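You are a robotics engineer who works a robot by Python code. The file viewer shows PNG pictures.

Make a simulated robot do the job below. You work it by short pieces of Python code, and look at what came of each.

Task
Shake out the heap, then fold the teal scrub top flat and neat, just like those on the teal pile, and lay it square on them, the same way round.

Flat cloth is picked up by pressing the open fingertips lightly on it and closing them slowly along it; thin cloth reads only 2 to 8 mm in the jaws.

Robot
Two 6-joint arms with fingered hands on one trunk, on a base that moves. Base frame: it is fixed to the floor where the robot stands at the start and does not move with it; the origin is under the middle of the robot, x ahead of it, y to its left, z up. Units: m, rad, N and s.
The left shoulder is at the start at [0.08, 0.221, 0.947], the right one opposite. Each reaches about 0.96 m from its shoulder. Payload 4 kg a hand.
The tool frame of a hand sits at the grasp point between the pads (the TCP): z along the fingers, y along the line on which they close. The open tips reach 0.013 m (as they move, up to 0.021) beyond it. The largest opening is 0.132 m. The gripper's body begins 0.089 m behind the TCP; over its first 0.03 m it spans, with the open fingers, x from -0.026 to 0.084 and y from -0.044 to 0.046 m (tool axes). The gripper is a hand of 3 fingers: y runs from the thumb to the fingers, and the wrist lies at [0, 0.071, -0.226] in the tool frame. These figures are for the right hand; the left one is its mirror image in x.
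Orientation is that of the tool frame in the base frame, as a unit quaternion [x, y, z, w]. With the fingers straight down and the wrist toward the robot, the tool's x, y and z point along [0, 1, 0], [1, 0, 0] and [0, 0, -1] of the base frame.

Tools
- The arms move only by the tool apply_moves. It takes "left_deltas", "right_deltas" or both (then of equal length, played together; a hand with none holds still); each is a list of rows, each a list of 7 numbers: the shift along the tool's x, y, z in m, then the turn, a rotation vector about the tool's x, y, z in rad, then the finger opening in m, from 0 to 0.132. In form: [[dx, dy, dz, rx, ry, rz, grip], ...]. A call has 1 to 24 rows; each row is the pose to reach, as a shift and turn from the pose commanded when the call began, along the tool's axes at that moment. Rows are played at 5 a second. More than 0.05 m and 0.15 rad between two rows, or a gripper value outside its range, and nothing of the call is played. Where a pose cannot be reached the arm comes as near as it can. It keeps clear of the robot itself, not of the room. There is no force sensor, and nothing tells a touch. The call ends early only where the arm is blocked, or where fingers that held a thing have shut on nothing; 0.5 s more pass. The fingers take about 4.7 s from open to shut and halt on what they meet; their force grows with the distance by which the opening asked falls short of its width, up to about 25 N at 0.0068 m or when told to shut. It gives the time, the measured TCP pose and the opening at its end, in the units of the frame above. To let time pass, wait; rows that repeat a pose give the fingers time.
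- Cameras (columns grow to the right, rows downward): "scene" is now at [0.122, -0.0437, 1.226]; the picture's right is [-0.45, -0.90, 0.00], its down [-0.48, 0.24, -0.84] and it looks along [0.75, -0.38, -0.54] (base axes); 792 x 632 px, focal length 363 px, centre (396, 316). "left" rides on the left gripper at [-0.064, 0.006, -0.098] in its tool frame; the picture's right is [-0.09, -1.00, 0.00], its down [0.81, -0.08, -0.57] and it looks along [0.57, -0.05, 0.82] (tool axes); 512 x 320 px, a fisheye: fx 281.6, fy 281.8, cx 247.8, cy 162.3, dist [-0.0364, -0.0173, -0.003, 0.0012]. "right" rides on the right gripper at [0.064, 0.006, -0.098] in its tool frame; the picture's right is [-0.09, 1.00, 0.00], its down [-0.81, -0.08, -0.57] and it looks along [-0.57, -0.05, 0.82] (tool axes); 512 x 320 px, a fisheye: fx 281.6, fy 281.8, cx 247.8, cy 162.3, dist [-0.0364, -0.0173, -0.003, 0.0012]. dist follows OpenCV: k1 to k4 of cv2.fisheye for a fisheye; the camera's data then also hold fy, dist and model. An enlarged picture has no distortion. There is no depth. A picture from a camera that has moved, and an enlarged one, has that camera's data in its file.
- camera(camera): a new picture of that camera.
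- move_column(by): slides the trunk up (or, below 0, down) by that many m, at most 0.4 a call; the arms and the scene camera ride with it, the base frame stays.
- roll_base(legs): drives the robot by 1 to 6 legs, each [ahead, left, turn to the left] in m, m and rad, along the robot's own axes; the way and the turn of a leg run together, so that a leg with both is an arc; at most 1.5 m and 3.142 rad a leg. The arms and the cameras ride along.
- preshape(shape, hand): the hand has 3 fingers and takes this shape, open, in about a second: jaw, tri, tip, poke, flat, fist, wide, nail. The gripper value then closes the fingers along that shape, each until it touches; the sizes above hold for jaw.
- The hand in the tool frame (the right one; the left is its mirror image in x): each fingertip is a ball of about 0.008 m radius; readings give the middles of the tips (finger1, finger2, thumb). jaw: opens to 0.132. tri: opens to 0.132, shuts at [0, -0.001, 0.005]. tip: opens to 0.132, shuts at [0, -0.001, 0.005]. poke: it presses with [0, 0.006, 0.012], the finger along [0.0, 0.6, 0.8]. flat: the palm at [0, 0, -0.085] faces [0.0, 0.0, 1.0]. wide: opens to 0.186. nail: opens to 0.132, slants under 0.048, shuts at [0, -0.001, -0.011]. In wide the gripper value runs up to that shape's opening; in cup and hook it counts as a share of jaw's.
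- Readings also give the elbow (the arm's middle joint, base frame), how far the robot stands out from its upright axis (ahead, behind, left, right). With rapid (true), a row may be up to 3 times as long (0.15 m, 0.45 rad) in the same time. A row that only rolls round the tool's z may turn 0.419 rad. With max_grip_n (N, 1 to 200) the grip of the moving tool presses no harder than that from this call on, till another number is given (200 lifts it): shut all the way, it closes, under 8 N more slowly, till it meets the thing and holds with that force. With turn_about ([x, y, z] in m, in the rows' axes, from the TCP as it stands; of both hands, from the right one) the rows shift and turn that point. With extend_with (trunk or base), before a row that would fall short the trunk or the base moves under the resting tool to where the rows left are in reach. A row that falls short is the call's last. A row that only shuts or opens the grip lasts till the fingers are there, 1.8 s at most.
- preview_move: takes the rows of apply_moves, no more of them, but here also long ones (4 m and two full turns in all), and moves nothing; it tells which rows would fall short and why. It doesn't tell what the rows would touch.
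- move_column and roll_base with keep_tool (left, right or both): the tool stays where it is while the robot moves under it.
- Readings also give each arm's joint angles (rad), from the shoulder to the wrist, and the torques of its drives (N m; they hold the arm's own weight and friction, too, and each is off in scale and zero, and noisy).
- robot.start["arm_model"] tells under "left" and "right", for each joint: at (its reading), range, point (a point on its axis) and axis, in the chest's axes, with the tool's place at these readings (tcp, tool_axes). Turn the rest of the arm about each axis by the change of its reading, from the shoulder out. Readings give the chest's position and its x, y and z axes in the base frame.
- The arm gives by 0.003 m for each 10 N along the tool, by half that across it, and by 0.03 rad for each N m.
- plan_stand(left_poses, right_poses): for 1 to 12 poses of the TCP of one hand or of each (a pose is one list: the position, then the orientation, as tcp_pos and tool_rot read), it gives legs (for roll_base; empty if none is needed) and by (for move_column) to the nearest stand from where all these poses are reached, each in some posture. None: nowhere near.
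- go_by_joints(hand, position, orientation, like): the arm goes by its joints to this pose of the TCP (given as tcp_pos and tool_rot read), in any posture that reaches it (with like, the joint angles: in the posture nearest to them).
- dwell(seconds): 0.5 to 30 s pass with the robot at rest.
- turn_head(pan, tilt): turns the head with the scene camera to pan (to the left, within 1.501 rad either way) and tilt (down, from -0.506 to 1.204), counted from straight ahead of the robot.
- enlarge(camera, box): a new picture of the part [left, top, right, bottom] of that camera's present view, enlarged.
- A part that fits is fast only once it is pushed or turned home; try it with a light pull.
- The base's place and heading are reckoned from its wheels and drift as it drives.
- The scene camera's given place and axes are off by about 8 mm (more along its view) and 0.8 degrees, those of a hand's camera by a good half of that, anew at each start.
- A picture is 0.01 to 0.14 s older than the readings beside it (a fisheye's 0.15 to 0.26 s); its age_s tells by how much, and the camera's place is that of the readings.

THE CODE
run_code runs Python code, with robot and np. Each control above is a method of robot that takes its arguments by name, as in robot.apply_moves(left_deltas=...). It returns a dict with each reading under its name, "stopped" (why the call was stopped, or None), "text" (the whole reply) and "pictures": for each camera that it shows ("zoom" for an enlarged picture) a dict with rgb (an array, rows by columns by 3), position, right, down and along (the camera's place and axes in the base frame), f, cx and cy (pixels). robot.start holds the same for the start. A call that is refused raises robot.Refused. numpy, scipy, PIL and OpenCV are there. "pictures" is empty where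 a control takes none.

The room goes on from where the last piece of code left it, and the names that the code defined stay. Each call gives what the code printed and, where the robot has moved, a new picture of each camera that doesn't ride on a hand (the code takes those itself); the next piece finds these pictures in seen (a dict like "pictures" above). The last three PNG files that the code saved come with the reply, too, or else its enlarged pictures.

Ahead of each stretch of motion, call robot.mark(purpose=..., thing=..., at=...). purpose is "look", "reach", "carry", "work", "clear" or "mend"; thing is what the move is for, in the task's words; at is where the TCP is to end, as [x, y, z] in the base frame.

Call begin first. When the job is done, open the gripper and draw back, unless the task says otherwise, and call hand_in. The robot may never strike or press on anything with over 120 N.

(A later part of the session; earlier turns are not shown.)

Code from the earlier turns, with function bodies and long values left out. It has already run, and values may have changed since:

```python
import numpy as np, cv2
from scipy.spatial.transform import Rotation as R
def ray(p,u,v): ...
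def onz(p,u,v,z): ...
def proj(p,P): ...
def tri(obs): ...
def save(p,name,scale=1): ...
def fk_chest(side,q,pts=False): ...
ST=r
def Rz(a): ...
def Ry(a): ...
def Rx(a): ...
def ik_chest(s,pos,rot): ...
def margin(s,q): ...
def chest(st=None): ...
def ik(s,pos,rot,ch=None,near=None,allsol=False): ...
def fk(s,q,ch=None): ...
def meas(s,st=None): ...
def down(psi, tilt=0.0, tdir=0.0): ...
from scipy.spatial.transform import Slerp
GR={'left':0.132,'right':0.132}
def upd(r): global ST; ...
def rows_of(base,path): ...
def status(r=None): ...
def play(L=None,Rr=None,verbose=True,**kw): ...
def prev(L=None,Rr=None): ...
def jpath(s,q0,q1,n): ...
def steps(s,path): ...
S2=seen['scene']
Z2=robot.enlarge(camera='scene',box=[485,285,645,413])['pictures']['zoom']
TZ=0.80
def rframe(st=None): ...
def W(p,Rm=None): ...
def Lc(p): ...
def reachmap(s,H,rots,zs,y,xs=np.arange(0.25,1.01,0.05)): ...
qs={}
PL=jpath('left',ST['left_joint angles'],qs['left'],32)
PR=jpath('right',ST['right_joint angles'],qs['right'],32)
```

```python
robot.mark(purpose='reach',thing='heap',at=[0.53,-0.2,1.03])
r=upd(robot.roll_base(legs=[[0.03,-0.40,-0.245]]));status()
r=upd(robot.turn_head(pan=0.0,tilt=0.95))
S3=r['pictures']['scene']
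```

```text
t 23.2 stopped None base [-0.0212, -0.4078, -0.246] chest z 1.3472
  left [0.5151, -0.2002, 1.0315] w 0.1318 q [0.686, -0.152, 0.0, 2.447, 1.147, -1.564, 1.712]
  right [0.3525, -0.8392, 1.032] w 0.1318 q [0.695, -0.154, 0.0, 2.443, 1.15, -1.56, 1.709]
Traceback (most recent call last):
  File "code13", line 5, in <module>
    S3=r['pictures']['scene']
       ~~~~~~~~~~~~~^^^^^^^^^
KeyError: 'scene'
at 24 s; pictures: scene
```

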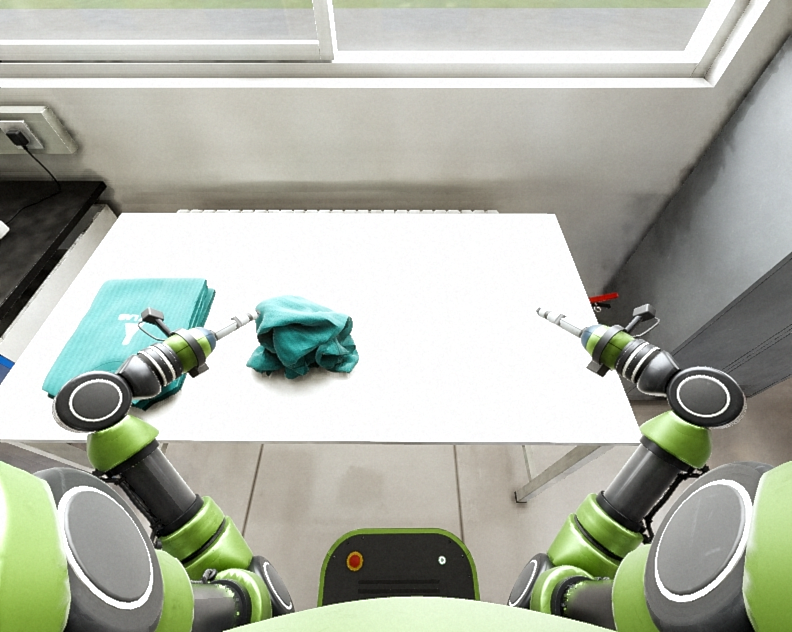

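```python
S3=seen['scene']
TO=np.array([-0.0212,-0.4078,0]);TA=Rz(-0.246)
def W(p,Rm=None):
    return TO+np.array(p,float)@TA.T if Rm is None else (TO+TA@np.array(p,float),TA@Rm)
def Lc(p): return (np.array(p,float)-TO)@TA
def oz(p,u,v,z): return Lc(onz(p,u,v,z))
def triT(obs):
    X,e=tri(obs);return Lc(X),np.round(e,4)
def mT(s):
    p,Rm=meas(s);return Lc(p),TA.T@Rm
def cam(c='scene'): return robot.camera(camera=c)['pictures'][c]
def zoom(box,c='scene'): return robot.enlarge(camera=c,box=[int(b) for b in box])['pictures']['zoom']
def mark(purpose,thing,at): robot.mark(purpose=purpose,thing=thing,at=[float(x) for x in W(at)])
print([oz(S3,*uv,TZ) for uv in [(120,213),(554,214),(641,442),(0,440)]])
print(triT([(S3,120,213),(S2,387,178)]))
Z4=zoom([230,275,380,395]);save(Z4,'z0.png')
HL=cam('left');save(HL,'left.png',2)
HR=cam('right');save(HR,'right.png',2)
```

```text
[array([1.1024, 0.9284, 0.8   ]), array([ 1.0955, -0.5279,  0.8   ]), array([ 0.3432, -0.5237,  0.8   ]), array([0.3492, 0.8553, 0.8   ])]
(array([1.1006, 0.9262, 0.8031]), array([0.0013, 0.0013]))
at 24 s; pictures: z0.png, left.png, right.png
```

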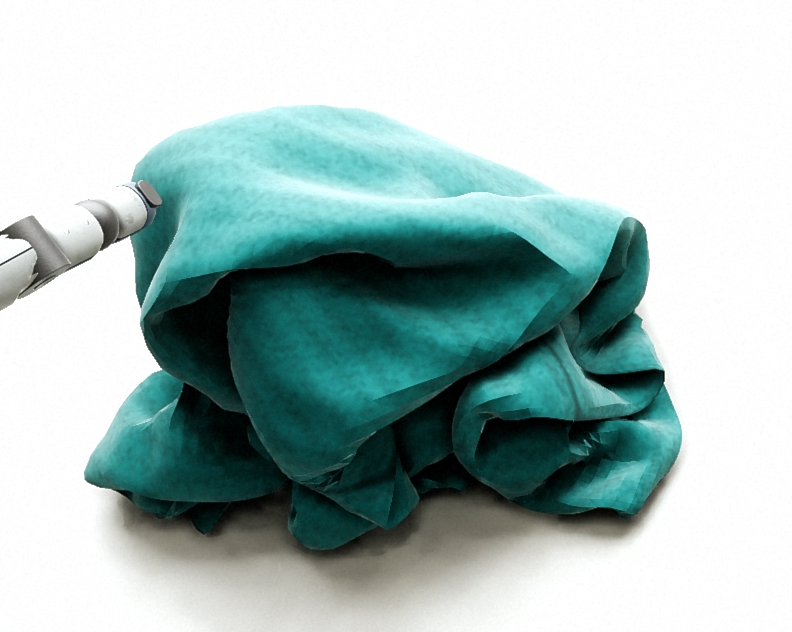

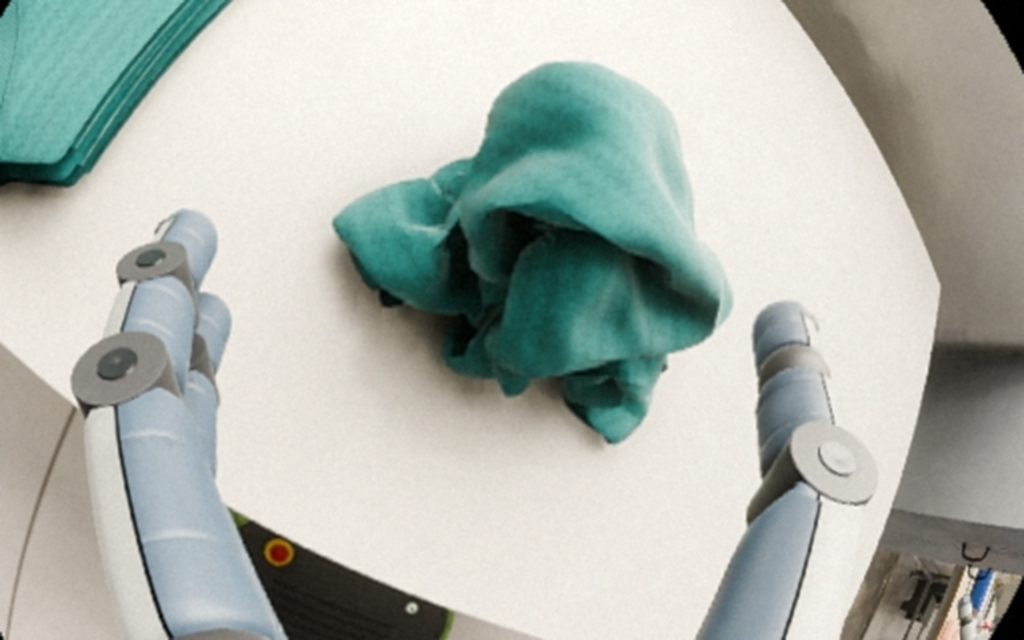

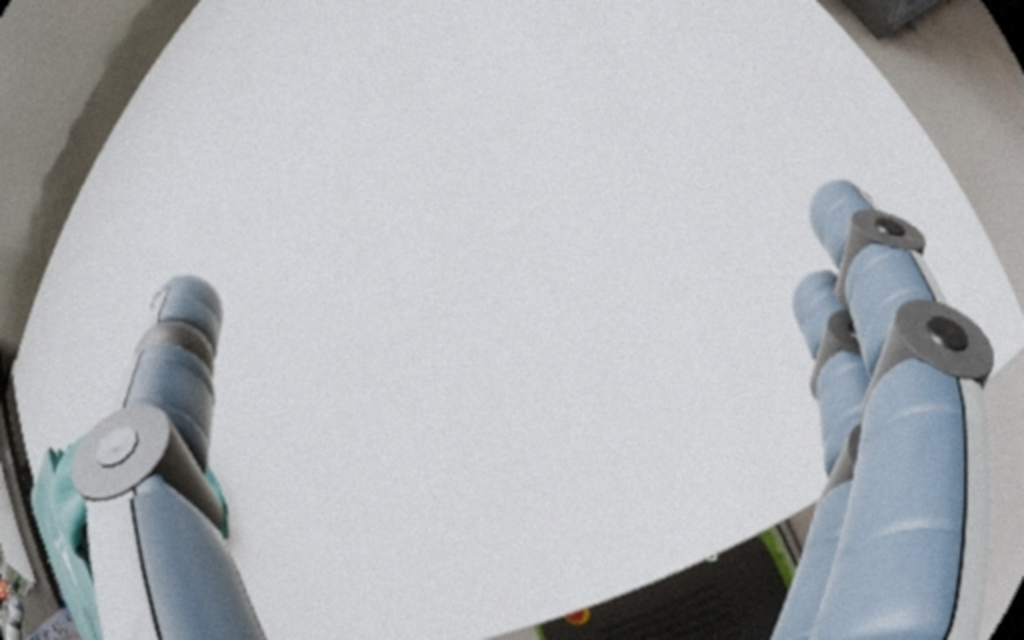

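```python
print('left tip',triT([(Z4,85,478),(HL,333/2,222/2)]), triT([(Z4,85,478),(Z2,95,355)]))
print('right low',triT([(Z4,630,518),(HL,615/2,443/2)]))
print('ridge a',triT([(Z4,230,272),(HL,492/2,209/2)]),triT([(Z4,230,272),(Z2,275,243)]))
print('ridge b',triT([(Z4,360,253),(HL,583/2,231/2)]),triT([(Z4,360,253),(Z2,385,230)]))
print('ridge c',triT([(Z4,570,272),(Z2,655,325)]))
print('corner',triT([(Z4,632,220),(Z2,686,290)]))
print('top',triT([(Z4,300,150),(Z2,350,130),(HL,580/2,120/2)]))
ZL=zoom([150,10,390,230],'left');save(ZL,'z1.png')
```

```text
left tip (array([0.5175, 0.3583, 0.821 ]), array([0.001, 0.001])) (array([0.5239, 0.3636, 0.8127]), array([0.0028, 0.0028]))
right low (array([0.499 , 0.1113, 0.819 ]), array([0.0016, 0.0016]))
ridge a (array([0.5713, 0.2914, 0.8814]), array([0.0142, 0.0142])) (array([0.6025, 0.3009, 0.8521]), array([0.0041, 0.0041]))
ridge b (array([0.5949, 0.2369, 0.8716]), array([0.0081, 0.0081])) (array([0.6312, 0.249 , 0.8395]), array([0.0038, 0.0038]))
ridge c (array([0.5918, 0.1395, 0.8818]), array([0.0038, 0.0038]))
corner (array([0.6366, 0.1174, 0.8585]), array([0.0036, 0.0036]))
top (array([0.6605, 0.2766, 0.8684]), array([0.0049, 0.007 , 0.0103]))
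at 24 s; pictures: z1.png
```

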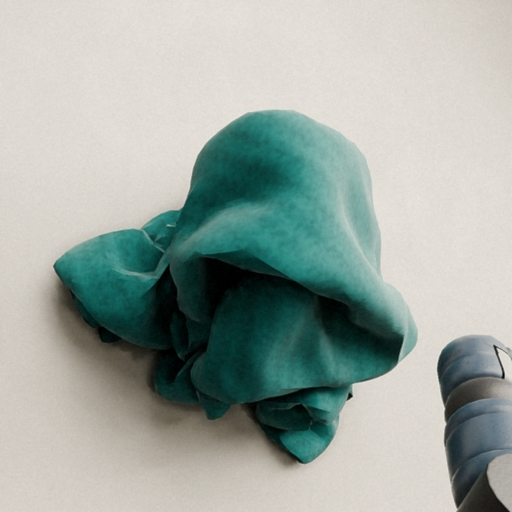

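```python
def gam(p,g=0.6):
    return (255*(p['rgb']/255.)**g).astype(np.uint8)
Za=zoom([305,325,370,380]);save(gam(Za),'z0.png')
Zb=zoom([242,330,312,386]);save(gam(Zb),'z1.png')
Zc=zoom([160,85,250,165],'left');save(gam(Zc),'z2.png')
```

```text
at 24 s; pictures: z0.png, z1.png, z2.png
```

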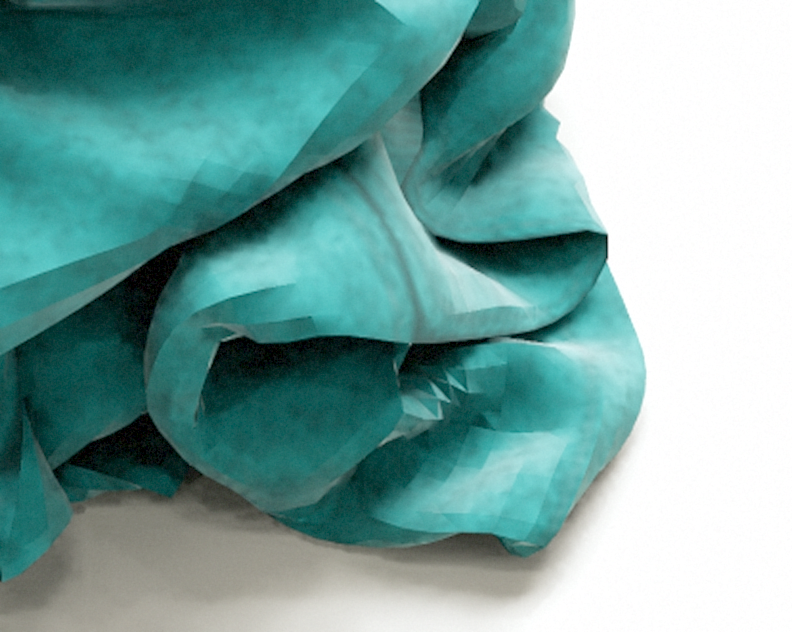

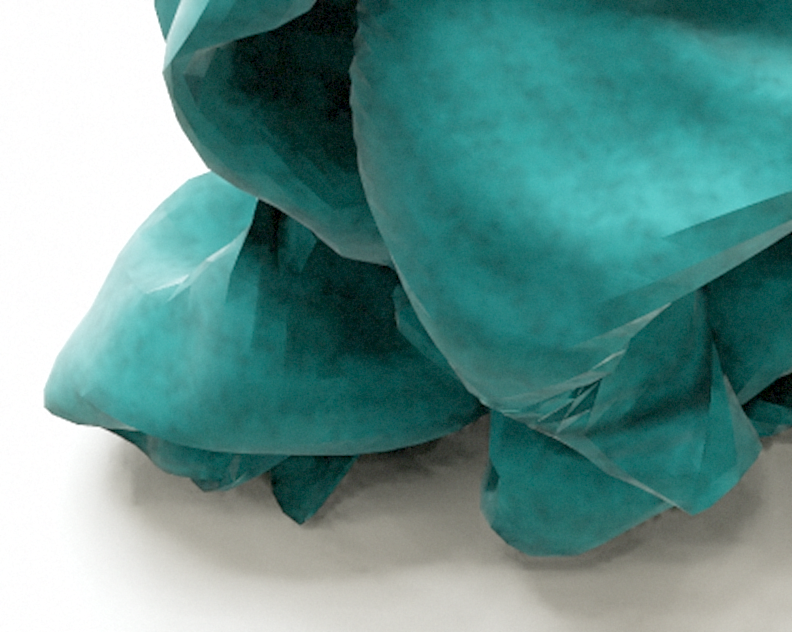

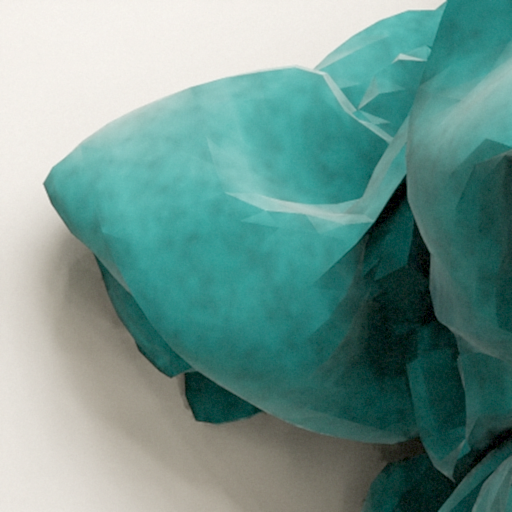

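```python
Zd=zoom([260,165,350,235],'left');save(gam(Zd),'z2.png')
Ze=zoom([0,200,120,320],'right');save(gam(Ze),'z1.png')
print('corner',triT([(Za,607,236),(Z2,661,441)]))
print('tip',triT([(Za,535,553),(Z2,622,572),(ZL,303,463)]))
for z in (0.82,0.84,0.86):
    print(z,oz(Za,607,236,z),oz(Za,415,335,z),oz(Za,375,140,z),oz(Za,440,240,z))
```

```text
corner (array([0.5821, 0.1032, 0.8113]), array([0.0038, 0.0038]))
tip (array([0.5003, 0.1145, 0.8197]), array([0.004 , 0.0062, 0.0027]))
0.82 [0.5726 0.1011 0.82  ] [0.5483 0.1402 0.82  ] [0.597  0.1533 0.82  ] [0.5716 0.1369 0.82  ]
0.84 [0.5606 0.0986 0.84  ] [0.537  0.1366 0.84  ] [0.5844 0.1494 0.84  ] [0.5597 0.1334 0.84  ]
0.86 [0.5487 0.096  0.86  ] [0.5257 0.1331 0.86  ] [0.5718 0.1455 0.86  ] [0.5478 0.13   0.86  ]
at 24 s; pictures: z2.png, z1.png
```

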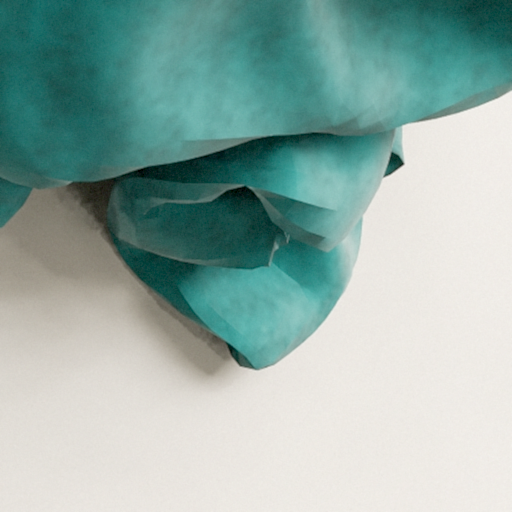

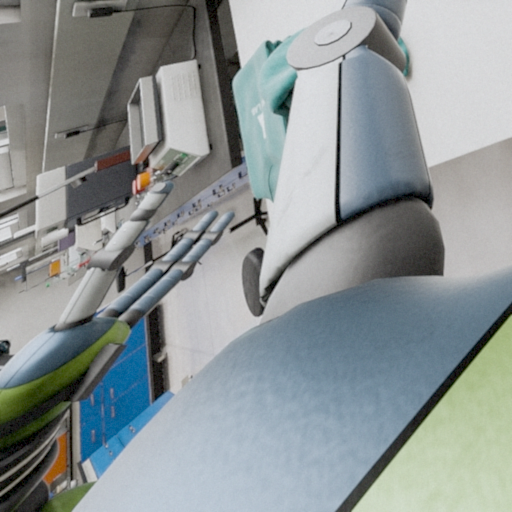

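```python
from scipy.interpolate import PchipInterpolator
def D(psi,tilt=0.,tdir=0.): return down(np.radians(psi),np.radians(tilt),np.radians(tdir))
def plan(wl=None,wr=None,v=0.04,w=0.12,ease=0.5,nmin=2,start=None):
    # waypoints (pos,rot,grip) in the table frame; None keeps the last value
    Ws={}
    for s,ws in (('left',wl),('right',wr)):
        if ws is None: continue
        if start and s in start:
            p,Rm,g=start[s];cur=[Lc(p),TA.T@Rm,g]
        else: cur=[*mT(s),GR[s]]
        L=[cur]
        for a in ws:
            a=list(a)+[None]*(3-len(a))
            L.append([np.array(a[0],float) if a[0] is not None else L[-1][0],a[1] if a[1] is not None else L[-1][1],a[2] if a[2] is not None else L[-1][2]])
        Ws[s]=L
    m=len(next(iter(Ws.values())))
    cost=[0]
    for i in range(1,m):
        c=0.3
        for L in Ws.values():
            c=max(c,np.linalg.norm(L[i][0]-L[i-1][0])/v,R.from_matrix(L[i-1][1].T@L[i][1]).magnitude()/w)
        cost.append(cost[-1]+c)
    cost=np.array(cost)
    n=max(nmin,int(np.ceil(cost[-1])))
    while True:
        t=np.arange(1,n+1)/n
        e=min(0.5,3.0/n)*(ease>0)
        if e>0:
            tt=np.linspace(0,1,401);vel=np.minimum(1,(1-ease)+ease*np.minimum(tt,1-tt)/e);cu=np.concatenate([[0],np.cumsum((vel[1:]+vel[:-1])/2)]);u=np.interp(t,tt,cu/cu[-1])
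        else: u=t
        u=np.clip(u*cost[-1],0,cost[-1]);out={};ok=True
        for s,L in Ws.items():
            P=PchipInterpolator(cost,np.array([a[0] for a in L]))(u)
            Rs=Slerp(cost,R.from_matrix(np.array([a[1] for a in L])))(u).as_matrix()
            G=np.interp(u,cost,[a[2] for a in L])
            out[s]=[(*W(p,Rm),g) for p,Rm,g in zip(P,Rs,G)]
            pp=np.vstack([L[0][0],P]);rr=R.from_matrix(np.concatenate([[L[0][1]],Rs]))
            if np.linalg.norm(np.diff(pp,axis=0),axis=1).max()>v*1.12 or (rr[:-1].inv()*rr[1:]).magnitude().max()>w*1.12: ok=False
        if ok: return out.get('left'),out.get('right')
        n+=1
def check(L=None,Rr=None,ch=None,q0=None,quiet=False):
    good=True;qe={}
    for s,P in (('left',L),('right',Rr)):
        if P is None: continue
        q=np.array(q0[s] if q0 else ST[s+'_joint angles']);mm=9;mj=0;ez=9;bad=[]
        for i,(p,Rm,g) in enumerate(P):
            q2=ik(s,p,Rm,ch,near=q)
            if q2 is None: bad.append(i);continue
            mj=max(mj,np.abs(q2-q).max());q=q2;mm=min(mm,margin(s,q))
            e=Lc(fk(s,q,ch)[2][3])
            if e[0]>0.345-0.09: ez=min(ez,e[2])
        qe[s]=q
        if bad or mj>0.6 or ez<TZ+0.09: good=False
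        if not quiet: print(s,'rows',len(P),'bad',bad,'margin %.2f maxdq %.2f elbow z %.2f'%(mm,mj,ez),'q',np.round(q,2))
    return good
def status(r=None):
    r=r or ST
    print('t',r['clock'],'stopped',r['stopped'],'base',Lc([*r['robot x, y, heading'][:2],0])[:2],round(r['robot x, y, heading'][2]+0.246,4),'chest z',r['chest position'][2])
    for s in ('left','right'):
        print(' ',s,Lc(r[s+'_tcp_pos']),'w',r[s+'_width'],'q',r[s+'_joint angles'])
def go(wl=None,wr=None,v=0.04,w=0.12,ease=0.5,nmin=2,hold=0,**kw):
    L,Rr=plan(wl,wr,v,w,ease,nmin)
    if not check(L,Rr): raise RuntimeError('path check failed')
    if hold:
        L=L and L+[L[-1]]*hold;Rr=Rr and Rr+[Rr[-1]]*hold
    return play(L,Rr,**kw)
for psi in (-110,-135,-160):
  for t,td in ((0,0),(20,45),(25,90)):
    L,Rr=plan(None,[([0.55,0.08,0.96],D(psi,t,td),0.08),([0.55,0.125,0.82],)]);print(psi,t,td,end=' ');check(L,Rr)
```

```text
-110 0 0 right rows 18 bad [] margin 0.08 maxdq 0.17 elbow z 9.00 q [-0.56  0.4   0.    1.35  0.44 -1.21  2.43]
-110 20 45 right rows 18 bad [] margin 0.09 maxdq 0.16 elbow z 9.00 q [-0.52  0.2   0.    1.55  0.65 -0.91  2.2 ]
-110 25 90 right rows 18 bad [] margin 0.10 maxdq 0.15 elbow z 9.00 q [-0.4   0.28  0.    1.39  0.97 -1.05  2.15]
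-135 0 0 right rows 18 bad [] margin 0.05 maxdq 0.18 elbow z 9.00 q [-0.61  0.37  0.    1.41  0.13 -1.09  2.94]
-135 20 45 right rows 18 bad [] margin 0.08 maxdq 0.17 elbow z 9.00 q [-0.58  0.16  0.    1.59  0.27 -0.73  2.83]
-135 25 90 right rows 18 bad [] margin 0.09 maxdq 0.16 elbow z 9.00 q [-0.45  0.23  0.    1.48  0.66 -0.86  2.71]
-160 0 0 right rows 18 bad [8, 9, 10, 11] margin 0.05 maxdq 5.84 elbow z 9.00 q [-0.67  0.37  0.    1.4  -0.23 -1.11 -2.79]
-160 20 45 right rows 18 bad [8, 9, 10] margin 0.03 maxdq 5.86 elbow z 9.00 q [-0.65  0.17  0.    1.59 -0.23 -0.75 -2.7 ]
-160 25 90 right rows 18 bad [8, 9, 10] margin 0.05 maxdq 5.89 elbow z 9.00 q [-0.51  0.22  0.    1.52  0.22 -0.84 -2.89]
at 24 s; pictures: none, as the robot has not moved
```

```python
mark('reach','heap, by its hem',[0.548,0.125,0.825])
Rg=D(-115,20,45)
go(None,[([0.52,0.0,1.0],None,0.10),([0.548-0.025,0.125-0.025,0.925],Rg,0.075)][1:])
HR=cam('right');save(gam(HR,0.8),'right.png',2)
```

```text
right rows 12 bad [] margin 0.11 maxdq 0.15 elbow z 9.00 q [-0.51  0.16  0.    1.91  0.5  -1.15  2.49]
  >> ["right joints allow a turn about the tool's z of: [0.349, -1.396]"]
t 28.0 stopped None base [-0.     -0.0003] 0.0 chest z 1.3472
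  left [0.4692 0.3306 1.0319] w 0.1318 q [0.688, -0.154, 0.0, 2.449, 1.148, -1.566, 1.712]
  right [0.5228 0.1005 0.925 ] w 0.0745 q [-0.515, 0.155, 0.0, 1.922, 0.496, -1.162, 2.496]
at 28 s; pictures: scene, right.png
```

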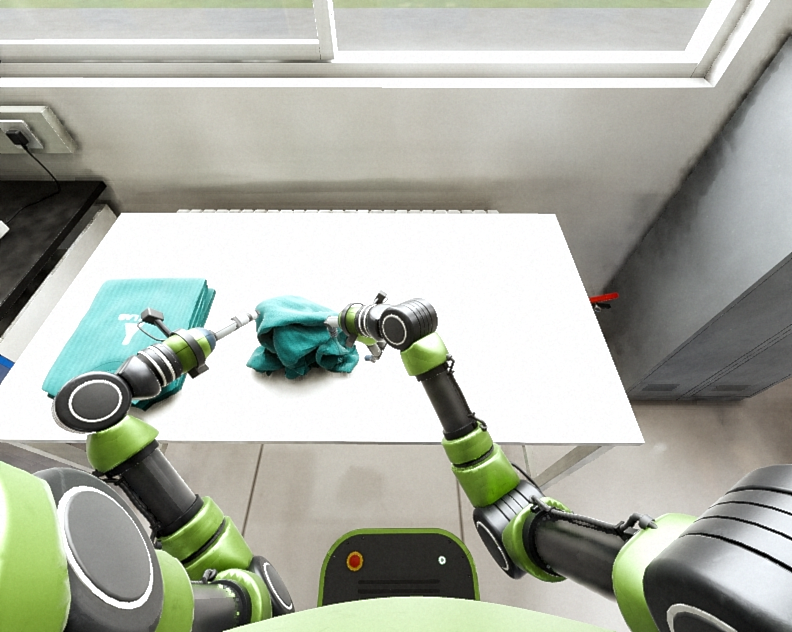

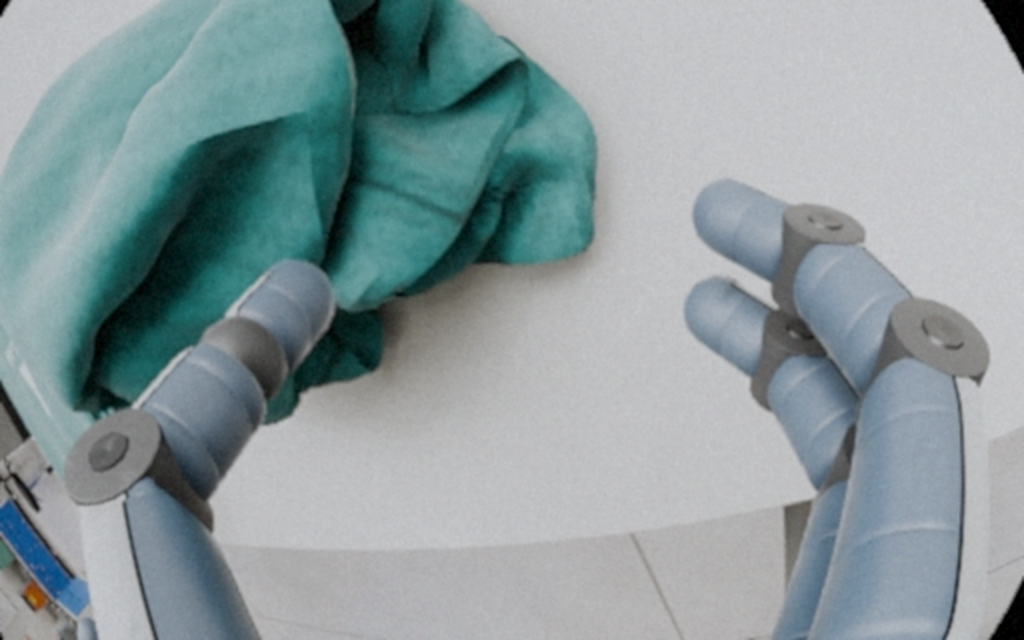

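```python
Zf=zoom([150,0,320,170],'right');save(gam(Zf,0.7),'z1.png',1.5)
print(triT([(Za,415,335),(HR,465/2,220/2)]))
print(triT([(Za,607,236),(HR,525/2,58/2)]))
print(triT([(Za,535,553),(HR,590/2,255/2)]))
```

```text
(array([0.5323, 0.1363, 0.8502]), array([0.0017, 0.0017]))
(array([0.5764, 0.1019, 0.8136]), array([0., 0.]))
(array([0.4968, 0.1115, 0.8216]), array([0.0006, 0.0006]))
at 28 s; pictures: z1.png
```

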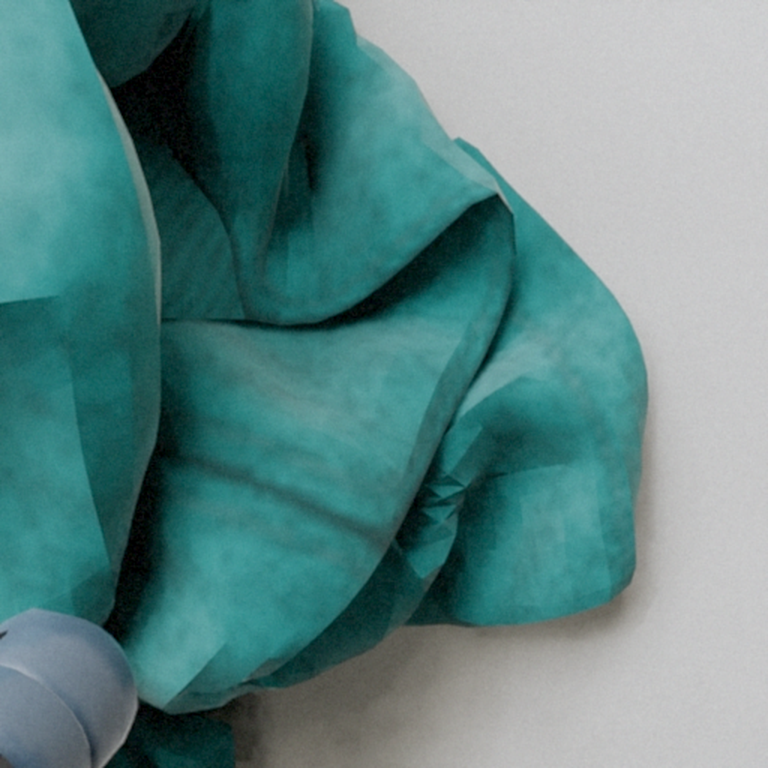

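```python
def curve_match(pa,ua,pb,poly):
    poly=np.array(poly,float);best=None
    for a,b in zip(poly[:-1],poly[1:]):
        for t in np.linspace(0,1,40):
            q=a+(b-a)*t;X,e=triT([(pa,*ua),(pb,*q)])
            if best is None or e[0]<best[1]: best=(X,e[0],q.round())
    return best
edge=[(70,0),(105,80),(145,180),(161,270),(160,420),(145,490),(115,590),(100,640)]
for ua in [(460,45),(420,95),(375,135),(280,190),(180,245)]:
    print(ua,curve_match(Za,ua,Zf,edge))
flap=[(512,210),(513,280),(470,380),(420,480),(390,545),(330,625),(260,680),(170,710)]
for ua in [(580,290),(530,330),(480,340),(415,340),(330,338),(240,335)]:
    print('flap',ua,curve_match(Za,ua,Zf,flap))
print('seam',curve_match(Za,(385,230),Zf,[(160,458),(260,482),(385,540)]))
print('valley',curve_match(Za,(440,240),Zf,[(245,315),(290,325),(340,312),(420,255),(495,195)]))
```

```text
(460, 45) (array([0.5839, 0.1268, 0.8772]), np.float64(0.0), array([141., 170.]))
(420, 95) (array([0.5806, 0.1365, 0.8636]), np.float64(0.0), array([148., 198.]))
(375, 135) (array([0.5848, 0.1493, 0.8414]), np.float64(0.0), array([148., 196.]))
(280, 190) (array([0.5104, 0.1461, 0.9404]), np.float64(0.0), array([101., 636.]))
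(180, 245) (array([0.6359, 0.2196, 0.71  ]), np.float64(0.0001), array([124., 129.]))
flap (580, 290) (array([0.5033, 0.0932, 0.9163]), np.float64(0.0), array([398., 528.]))
flap (530, 330) (array([0.496 , 0.1021, 0.9141]), np.float64(0.0), array([375., 566.]))
flap (480, 340) (array([0.4912, 0.1104, 0.9188]), np.float64(0.0001), array([342., 609.]))
flap (415, 340) (array([0.4877, 0.1213, 0.9251]), np.float64(0.0001), array([294., 653.]))
flap (330, 338) (array([0.4854, 0.1359, 0.9298]), np.float64(0.0001), array([232., 689.]))
flap (240, 335) (array([0.4848, 0.1518, 0.9321]), np.float64(0.0), array([170., 710.]))
seam (array([0.5237, 0.1331, 0.904 ]), np.float64(0.0), array([204., 468.]))
valley (array([0.5462, 0.1293, 0.8623]), np.float64(0.0003), array([245., 315.]))
at 28 s; pictures: none, as the robot has not moved
```

```python
Rg=D(-122,20,45)
go(None,[([0.527,0.118,0.87],Rg,0.05),([0.537,0.130,0.838],Rg,0.045)],v=0.025)
HR=cam('right');save(gam(HR,0.8),'right0.png',2)
def grip(l=None,r=None,n=1,**kw):
    a={}
    if l is not None: a['left_deltas']=[[0,0,0,0,0,0,l]]*n;GR['left']=l
    if r is not None: a['right_deltas']=[[0,0,0,0,0,0,r]]*n;GR['right']=r
    res=upd(robot.apply_moves(**a,**kw));status();return res
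```

```text
right rows 4 bad [] margin 0.44 maxdq 0.10 elbow z 9.00 q [-0.57  0.16  0.    1.65  0.45 -0.85  2.54]
  >> ["right joints allow a turn about the tool's z of: [0.175, -2.094]"]
t 29.4 stopped None base [-0.     -0.0003] 0.0 chest z 1.3472
  left [0.4692 0.3305 1.0317] w 0.1318 q [0.688, -0.154, 0.0, 2.447, 1.148, -1.564, 1.71]
  right [0.5371 0.13   0.8382] w 0.0316 q [-0.572, 0.155, 0.0, 1.656, 0.447, -0.855, 2.548]
at 30 s; pictures: scene, right0.png
```

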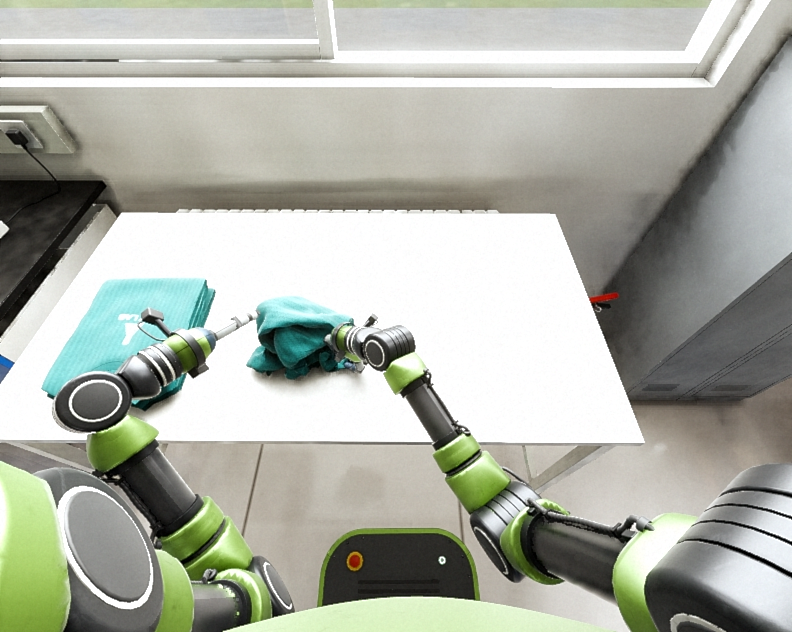

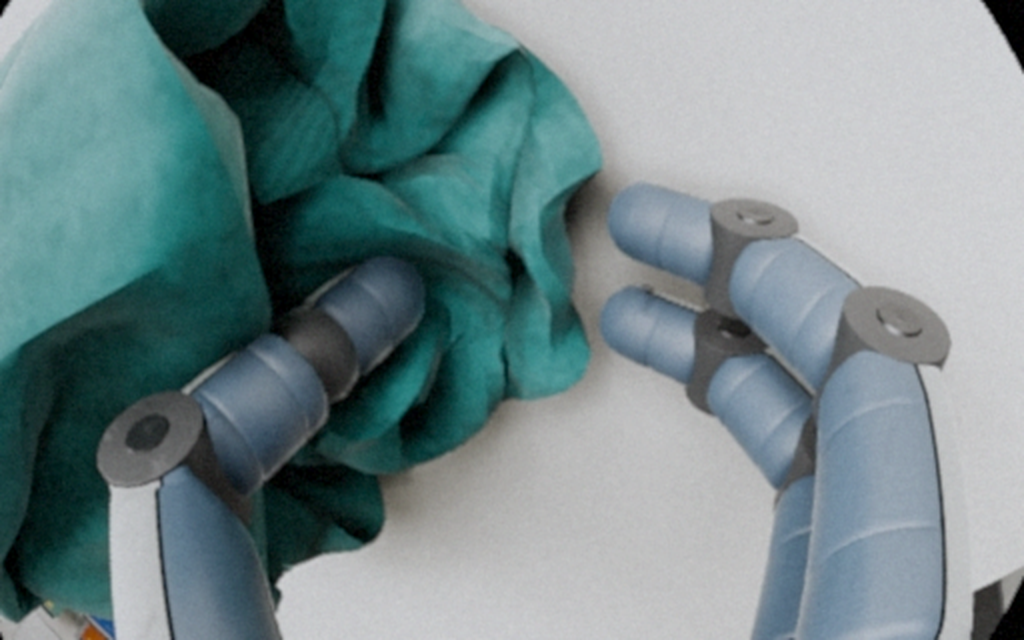

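```python
print(ST['right_fingertips'])
go(None,[([0.539,0.133,0.826],Rg,0.04)],v=0.02,nmin=1)
grip(r=0.0)
print(ST['right_fingertips'])
HR=cam('right');save(gam(HR,0.8),'right0.png',2)
```

```text
[[0.0124, 0.0186, 0.0017], [-0.0115, 0.0185, 0.0028], [0.0005, -0.0138, -0.0009]]
right rows 1 bad [] margin 0.48 maxdq 0.05 elbow z 9.00 q [-0.57  0.16  0.    1.61  0.46 -0.81  2.52]
  >> ["right joints allow a turn about the tool's z of: [0.175, -2.094]"]
t 30.7 stopped None base [-0.0001 -0.0004] 0.0 chest z 1.3476
  left [0.4678 0.33   1.0324] w 0.1318 q [0.686, -0.154, 0.0, 2.445, 1.147, -1.564, 1.71]
  right [0.5388 0.1324 0.837 ] w 0.0386 q [-0.578, 0.162, 0.0, 1.639, 0.44, -0.841, 2.546]
t 33.7 stopped None base [-0.     -0.0003] 0.0 chest z 1.3472
  left [0.4688 0.3305 1.0323] w 0.1318 q [0.688, -0.152, 0.0, 2.447, 1.148, -1.566, 1.712]
  right [0.5398 0.1333 0.8316] w 0.0055 q [-0.578, 0.157, 0.0, 1.628, 0.452, -0.82, 2.532]
[[0.0119, -0.0006, 0.0033], [-0.0121, -0.0004, 0.0022], [-0.0006, -0.0167, 0.0028]]
at 34 s; pictures: scene, right0.png
```

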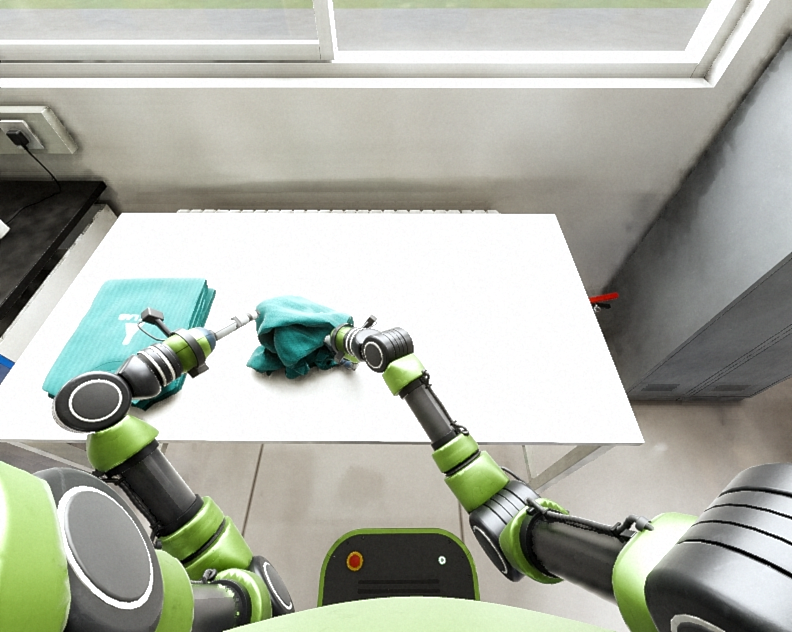

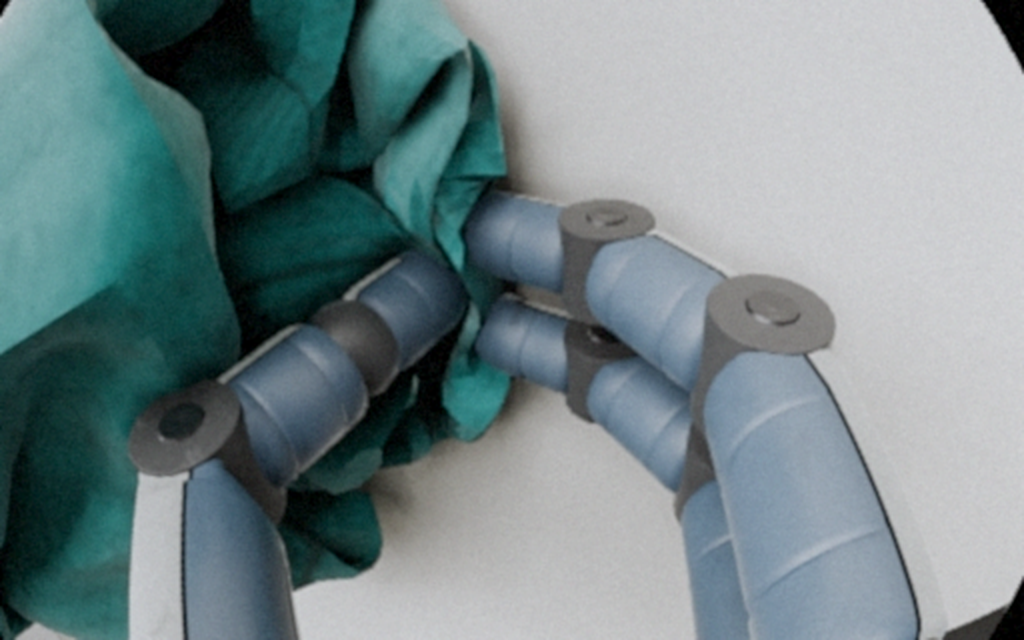

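```python
mark('work','shake out the heap',[0.62,-0.12,1.66])
wr=[([0.54,0.11,0.92],D(-120,28,45),0.0),([0.60,0.0,1.2],D(-105,62,35)),([0.62,-0.12,1.66],D(-85,88,25))]
L,Rr=plan(None,wr,v=0.04);ok=check(L,Rr)
if ok:
    play(L,Rr)
    upd(robot.turn_head(pan=-0.1,tilt=0.5))
```

```text
right rows 22 bad [] margin 0.27 maxdq 0.10 elbow z 1.02 q [ 0.16  1.34  0.    1.92  1.24 -1.41  1.98]
  >> ["right joints allow a turn about the tool's z of: [0.873, -0.873]"]
t 39.4 stopped None base [-0.     -0.0003] 0.0 chest z 1.3472
  left [0.4693 0.3298 1.0321] w 0.1318 q [0.689, -0.155, 0.0, 2.45, 1.15, -1.566, 1.71]
  right [ 0.624  -0.1168  1.6549] w 0.0047 q [0.147, 1.337, 0.0, 1.934, 1.227, -1.422, 1.991]
at 41 s; pictures: scene
```

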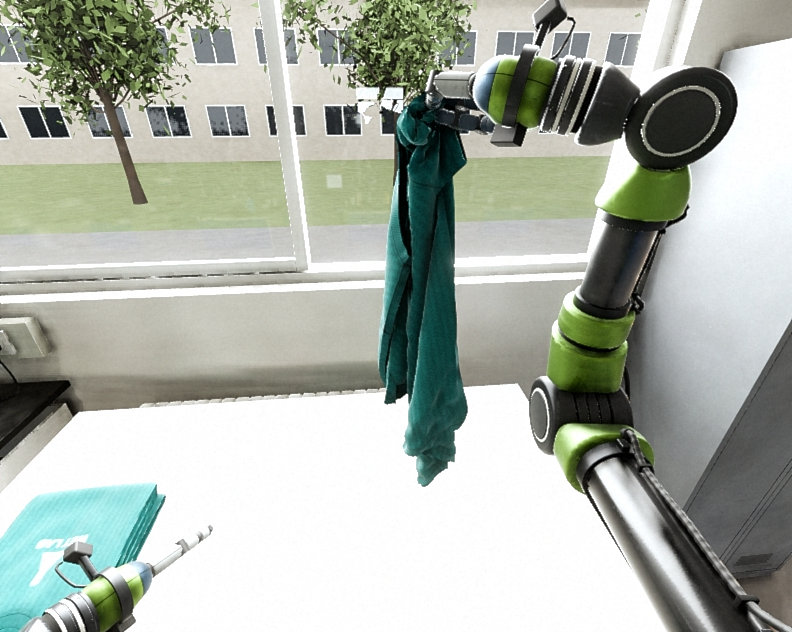

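```python
S4=seen['scene']
Za=zoom([330,80,530,290]);save(gam(Za,0.55),'z0.png')
Zb=zoom([330,280,530,500]);save(gam(Zb,0.55),'z1.png')
HR=cam('right');save(gam(HR,0.7),'right0.png',2)
def ox(p,u,v,x):
    o,d=ray(p,u,v);o=Lc(o);d=d@TA;return o+d*(x-o[0])/d[0]
print(ox(S4,425,486,0.62),ox(S4,390,403,0.62),ox(S4,408,260,0.62),ox(S4,402,145,0.62))
```

```text
[ 0.62   -0.1174  0.9573] [ 0.62   -0.0458  1.1912] [ 0.62   -0.0735  1.455 ] [ 0.62   -0.0637  1.6029]
at 42 s; pictures: z0.png, z1.png, right0.png
```

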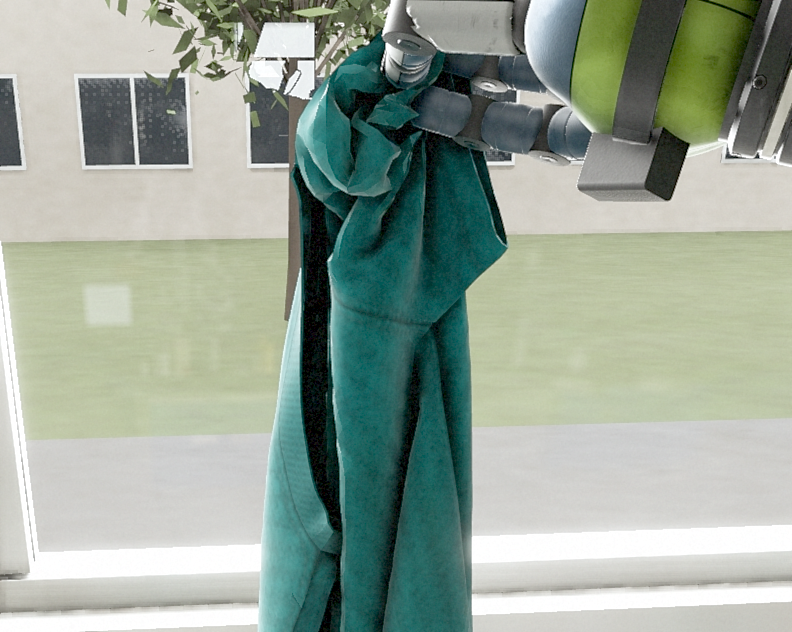

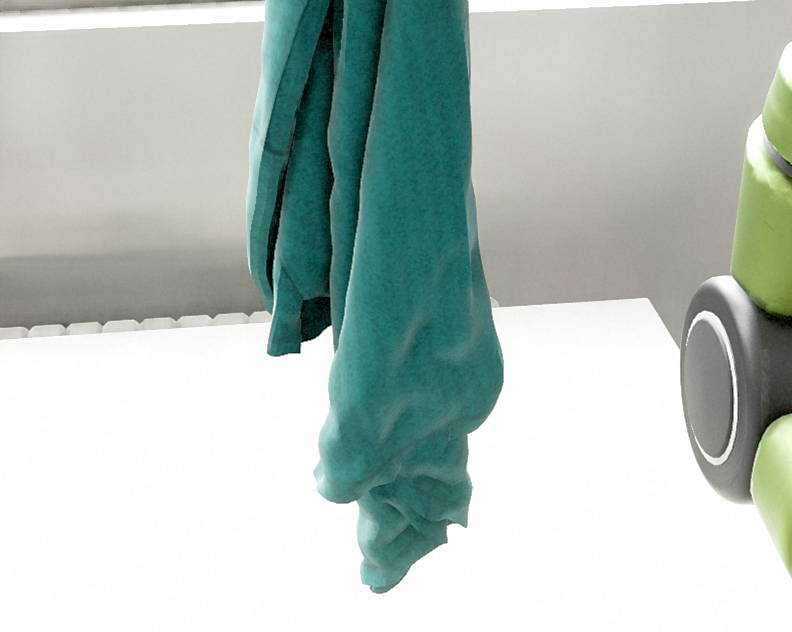

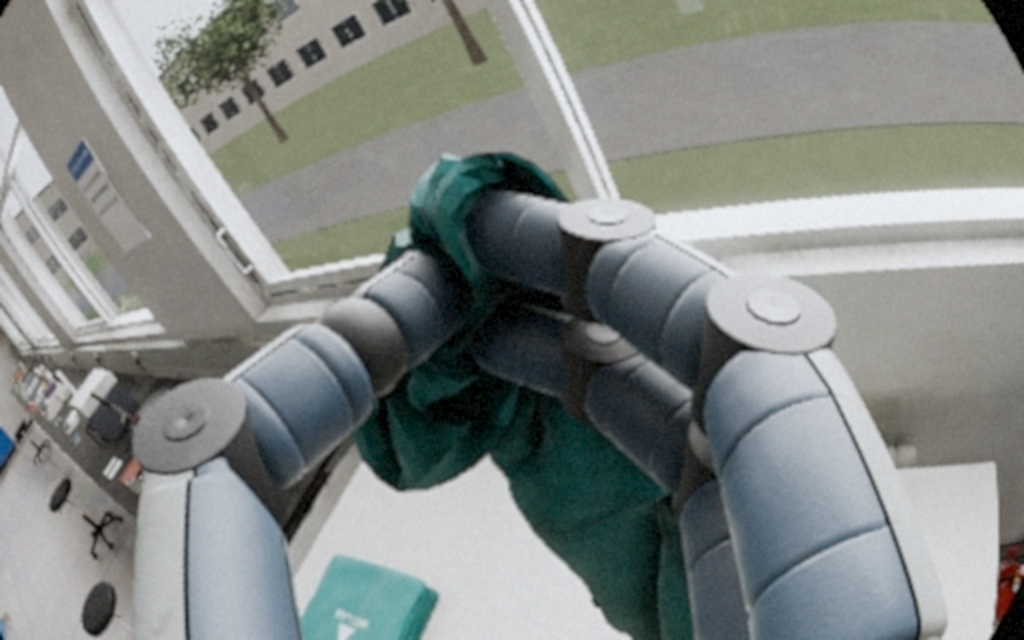

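```python
def Hz(s,head,tilt=90.,roll=0.):
    # fingers toward heading, closing line level, camera on top
    sg=1 if s=='left' else -1
    return D(head+90*sg,tilt,head)@Rz(np.radians(roll))
mark('reach','other shoulder of the scrub top',[0.57,-0.05,1.36])
for head in (-35,-50,-65):
    L,Rr=plan([([0.50,0.12,1.42],Hz('left',head,100),0.07)],None);check(L,Rr)
```

```text
left rows 12 bad [3, 4, 5, 6, 7, 8, 9] margin 0.00 maxdq 0.59 elbow z 1.03 q [ 0.29  0.53  0.    2.53  1.62 -1.44  1.37]
left rows 13 bad [] margin 0.00 maxdq 0.09 elbow z 1.03 q [ 0.33  0.58  0.    2.34  1.93 -1.51  1.25]
left rows 15 bad [] margin 0.07 maxdq 0.10 elbow z 1.03 q [ 0.32  0.65  0.    2.14  2.17 -1.63  1.17]
at 42 s; pictures: none, as the robot has not moved
```

```python
go([([0.53,0.14,1.42],Hz('left',-62,100),0.07)],None)
HL=cam('left');save(gam(HL,0.6),'left.png',2)
```

```text
left rows 14 bad [] margin 0.09 maxdq 0.10 elbow z 1.03 q [ 0.35  0.68  0.    2.07  2.14 -1.65  1.12]
  >> ["left joints allow a turn about the tool's z of: [0.873, -1.745]"]
t 45.6 stopped None base [-0.     -0.0003] 0.0 chest z 1.3472
  left [0.5306 0.1399 1.4197] w 0.0706 q [0.349, 0.682, 0.0, 2.077, 2.145, -1.649, 1.136]
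  right [ 0.6238 -0.1164  1.655 ] w 0.0047 q [0.147, 1.339, 0.0, 1.939, 1.225, -1.424, 1.997]
at 46 s; pictures: scene, left.png
```

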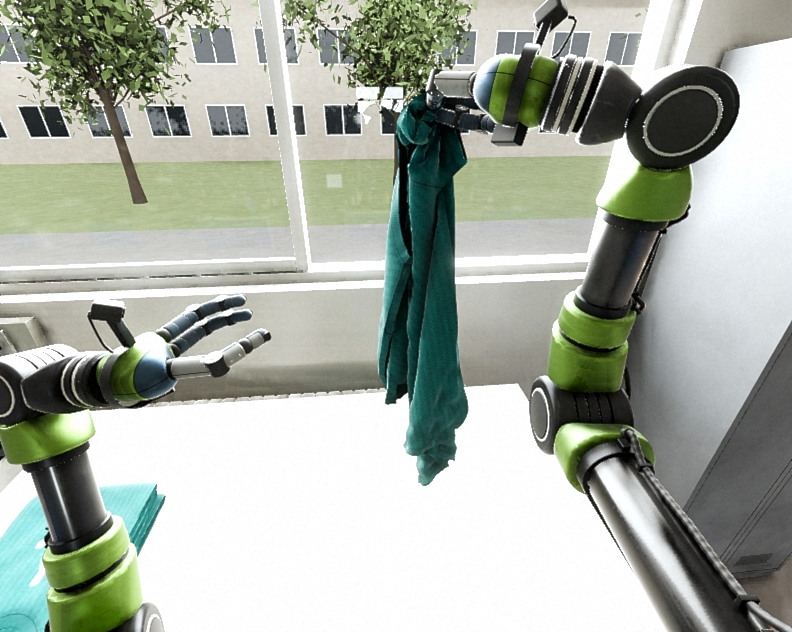

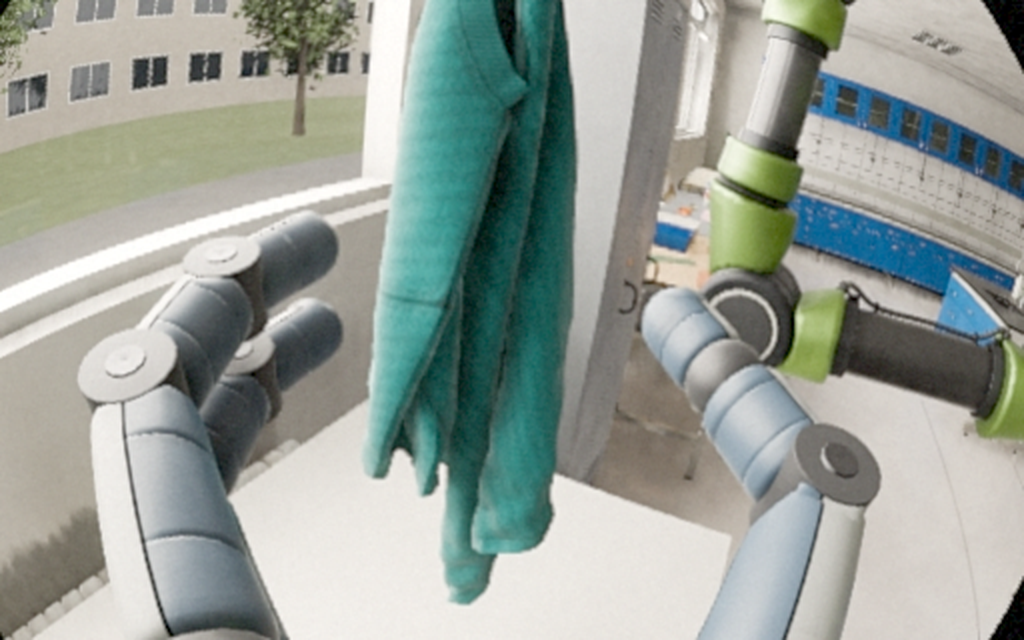

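```python
S5=seen['scene']
Zl1=zoom([160,0,320,160],'left');save(gam(Zl1,0.6),'z0.png',1.5)
Zl2=zoom([150,110,330,310],'left');save(gam(Zl2,0.6),'z1.png',1.5)
Zs=zoom([350,200,470,340]);save(gam(Zs,0.5),'z2.png')
```

```text
at 46 s; pictures: z0.png, z1.png, z2.png
```

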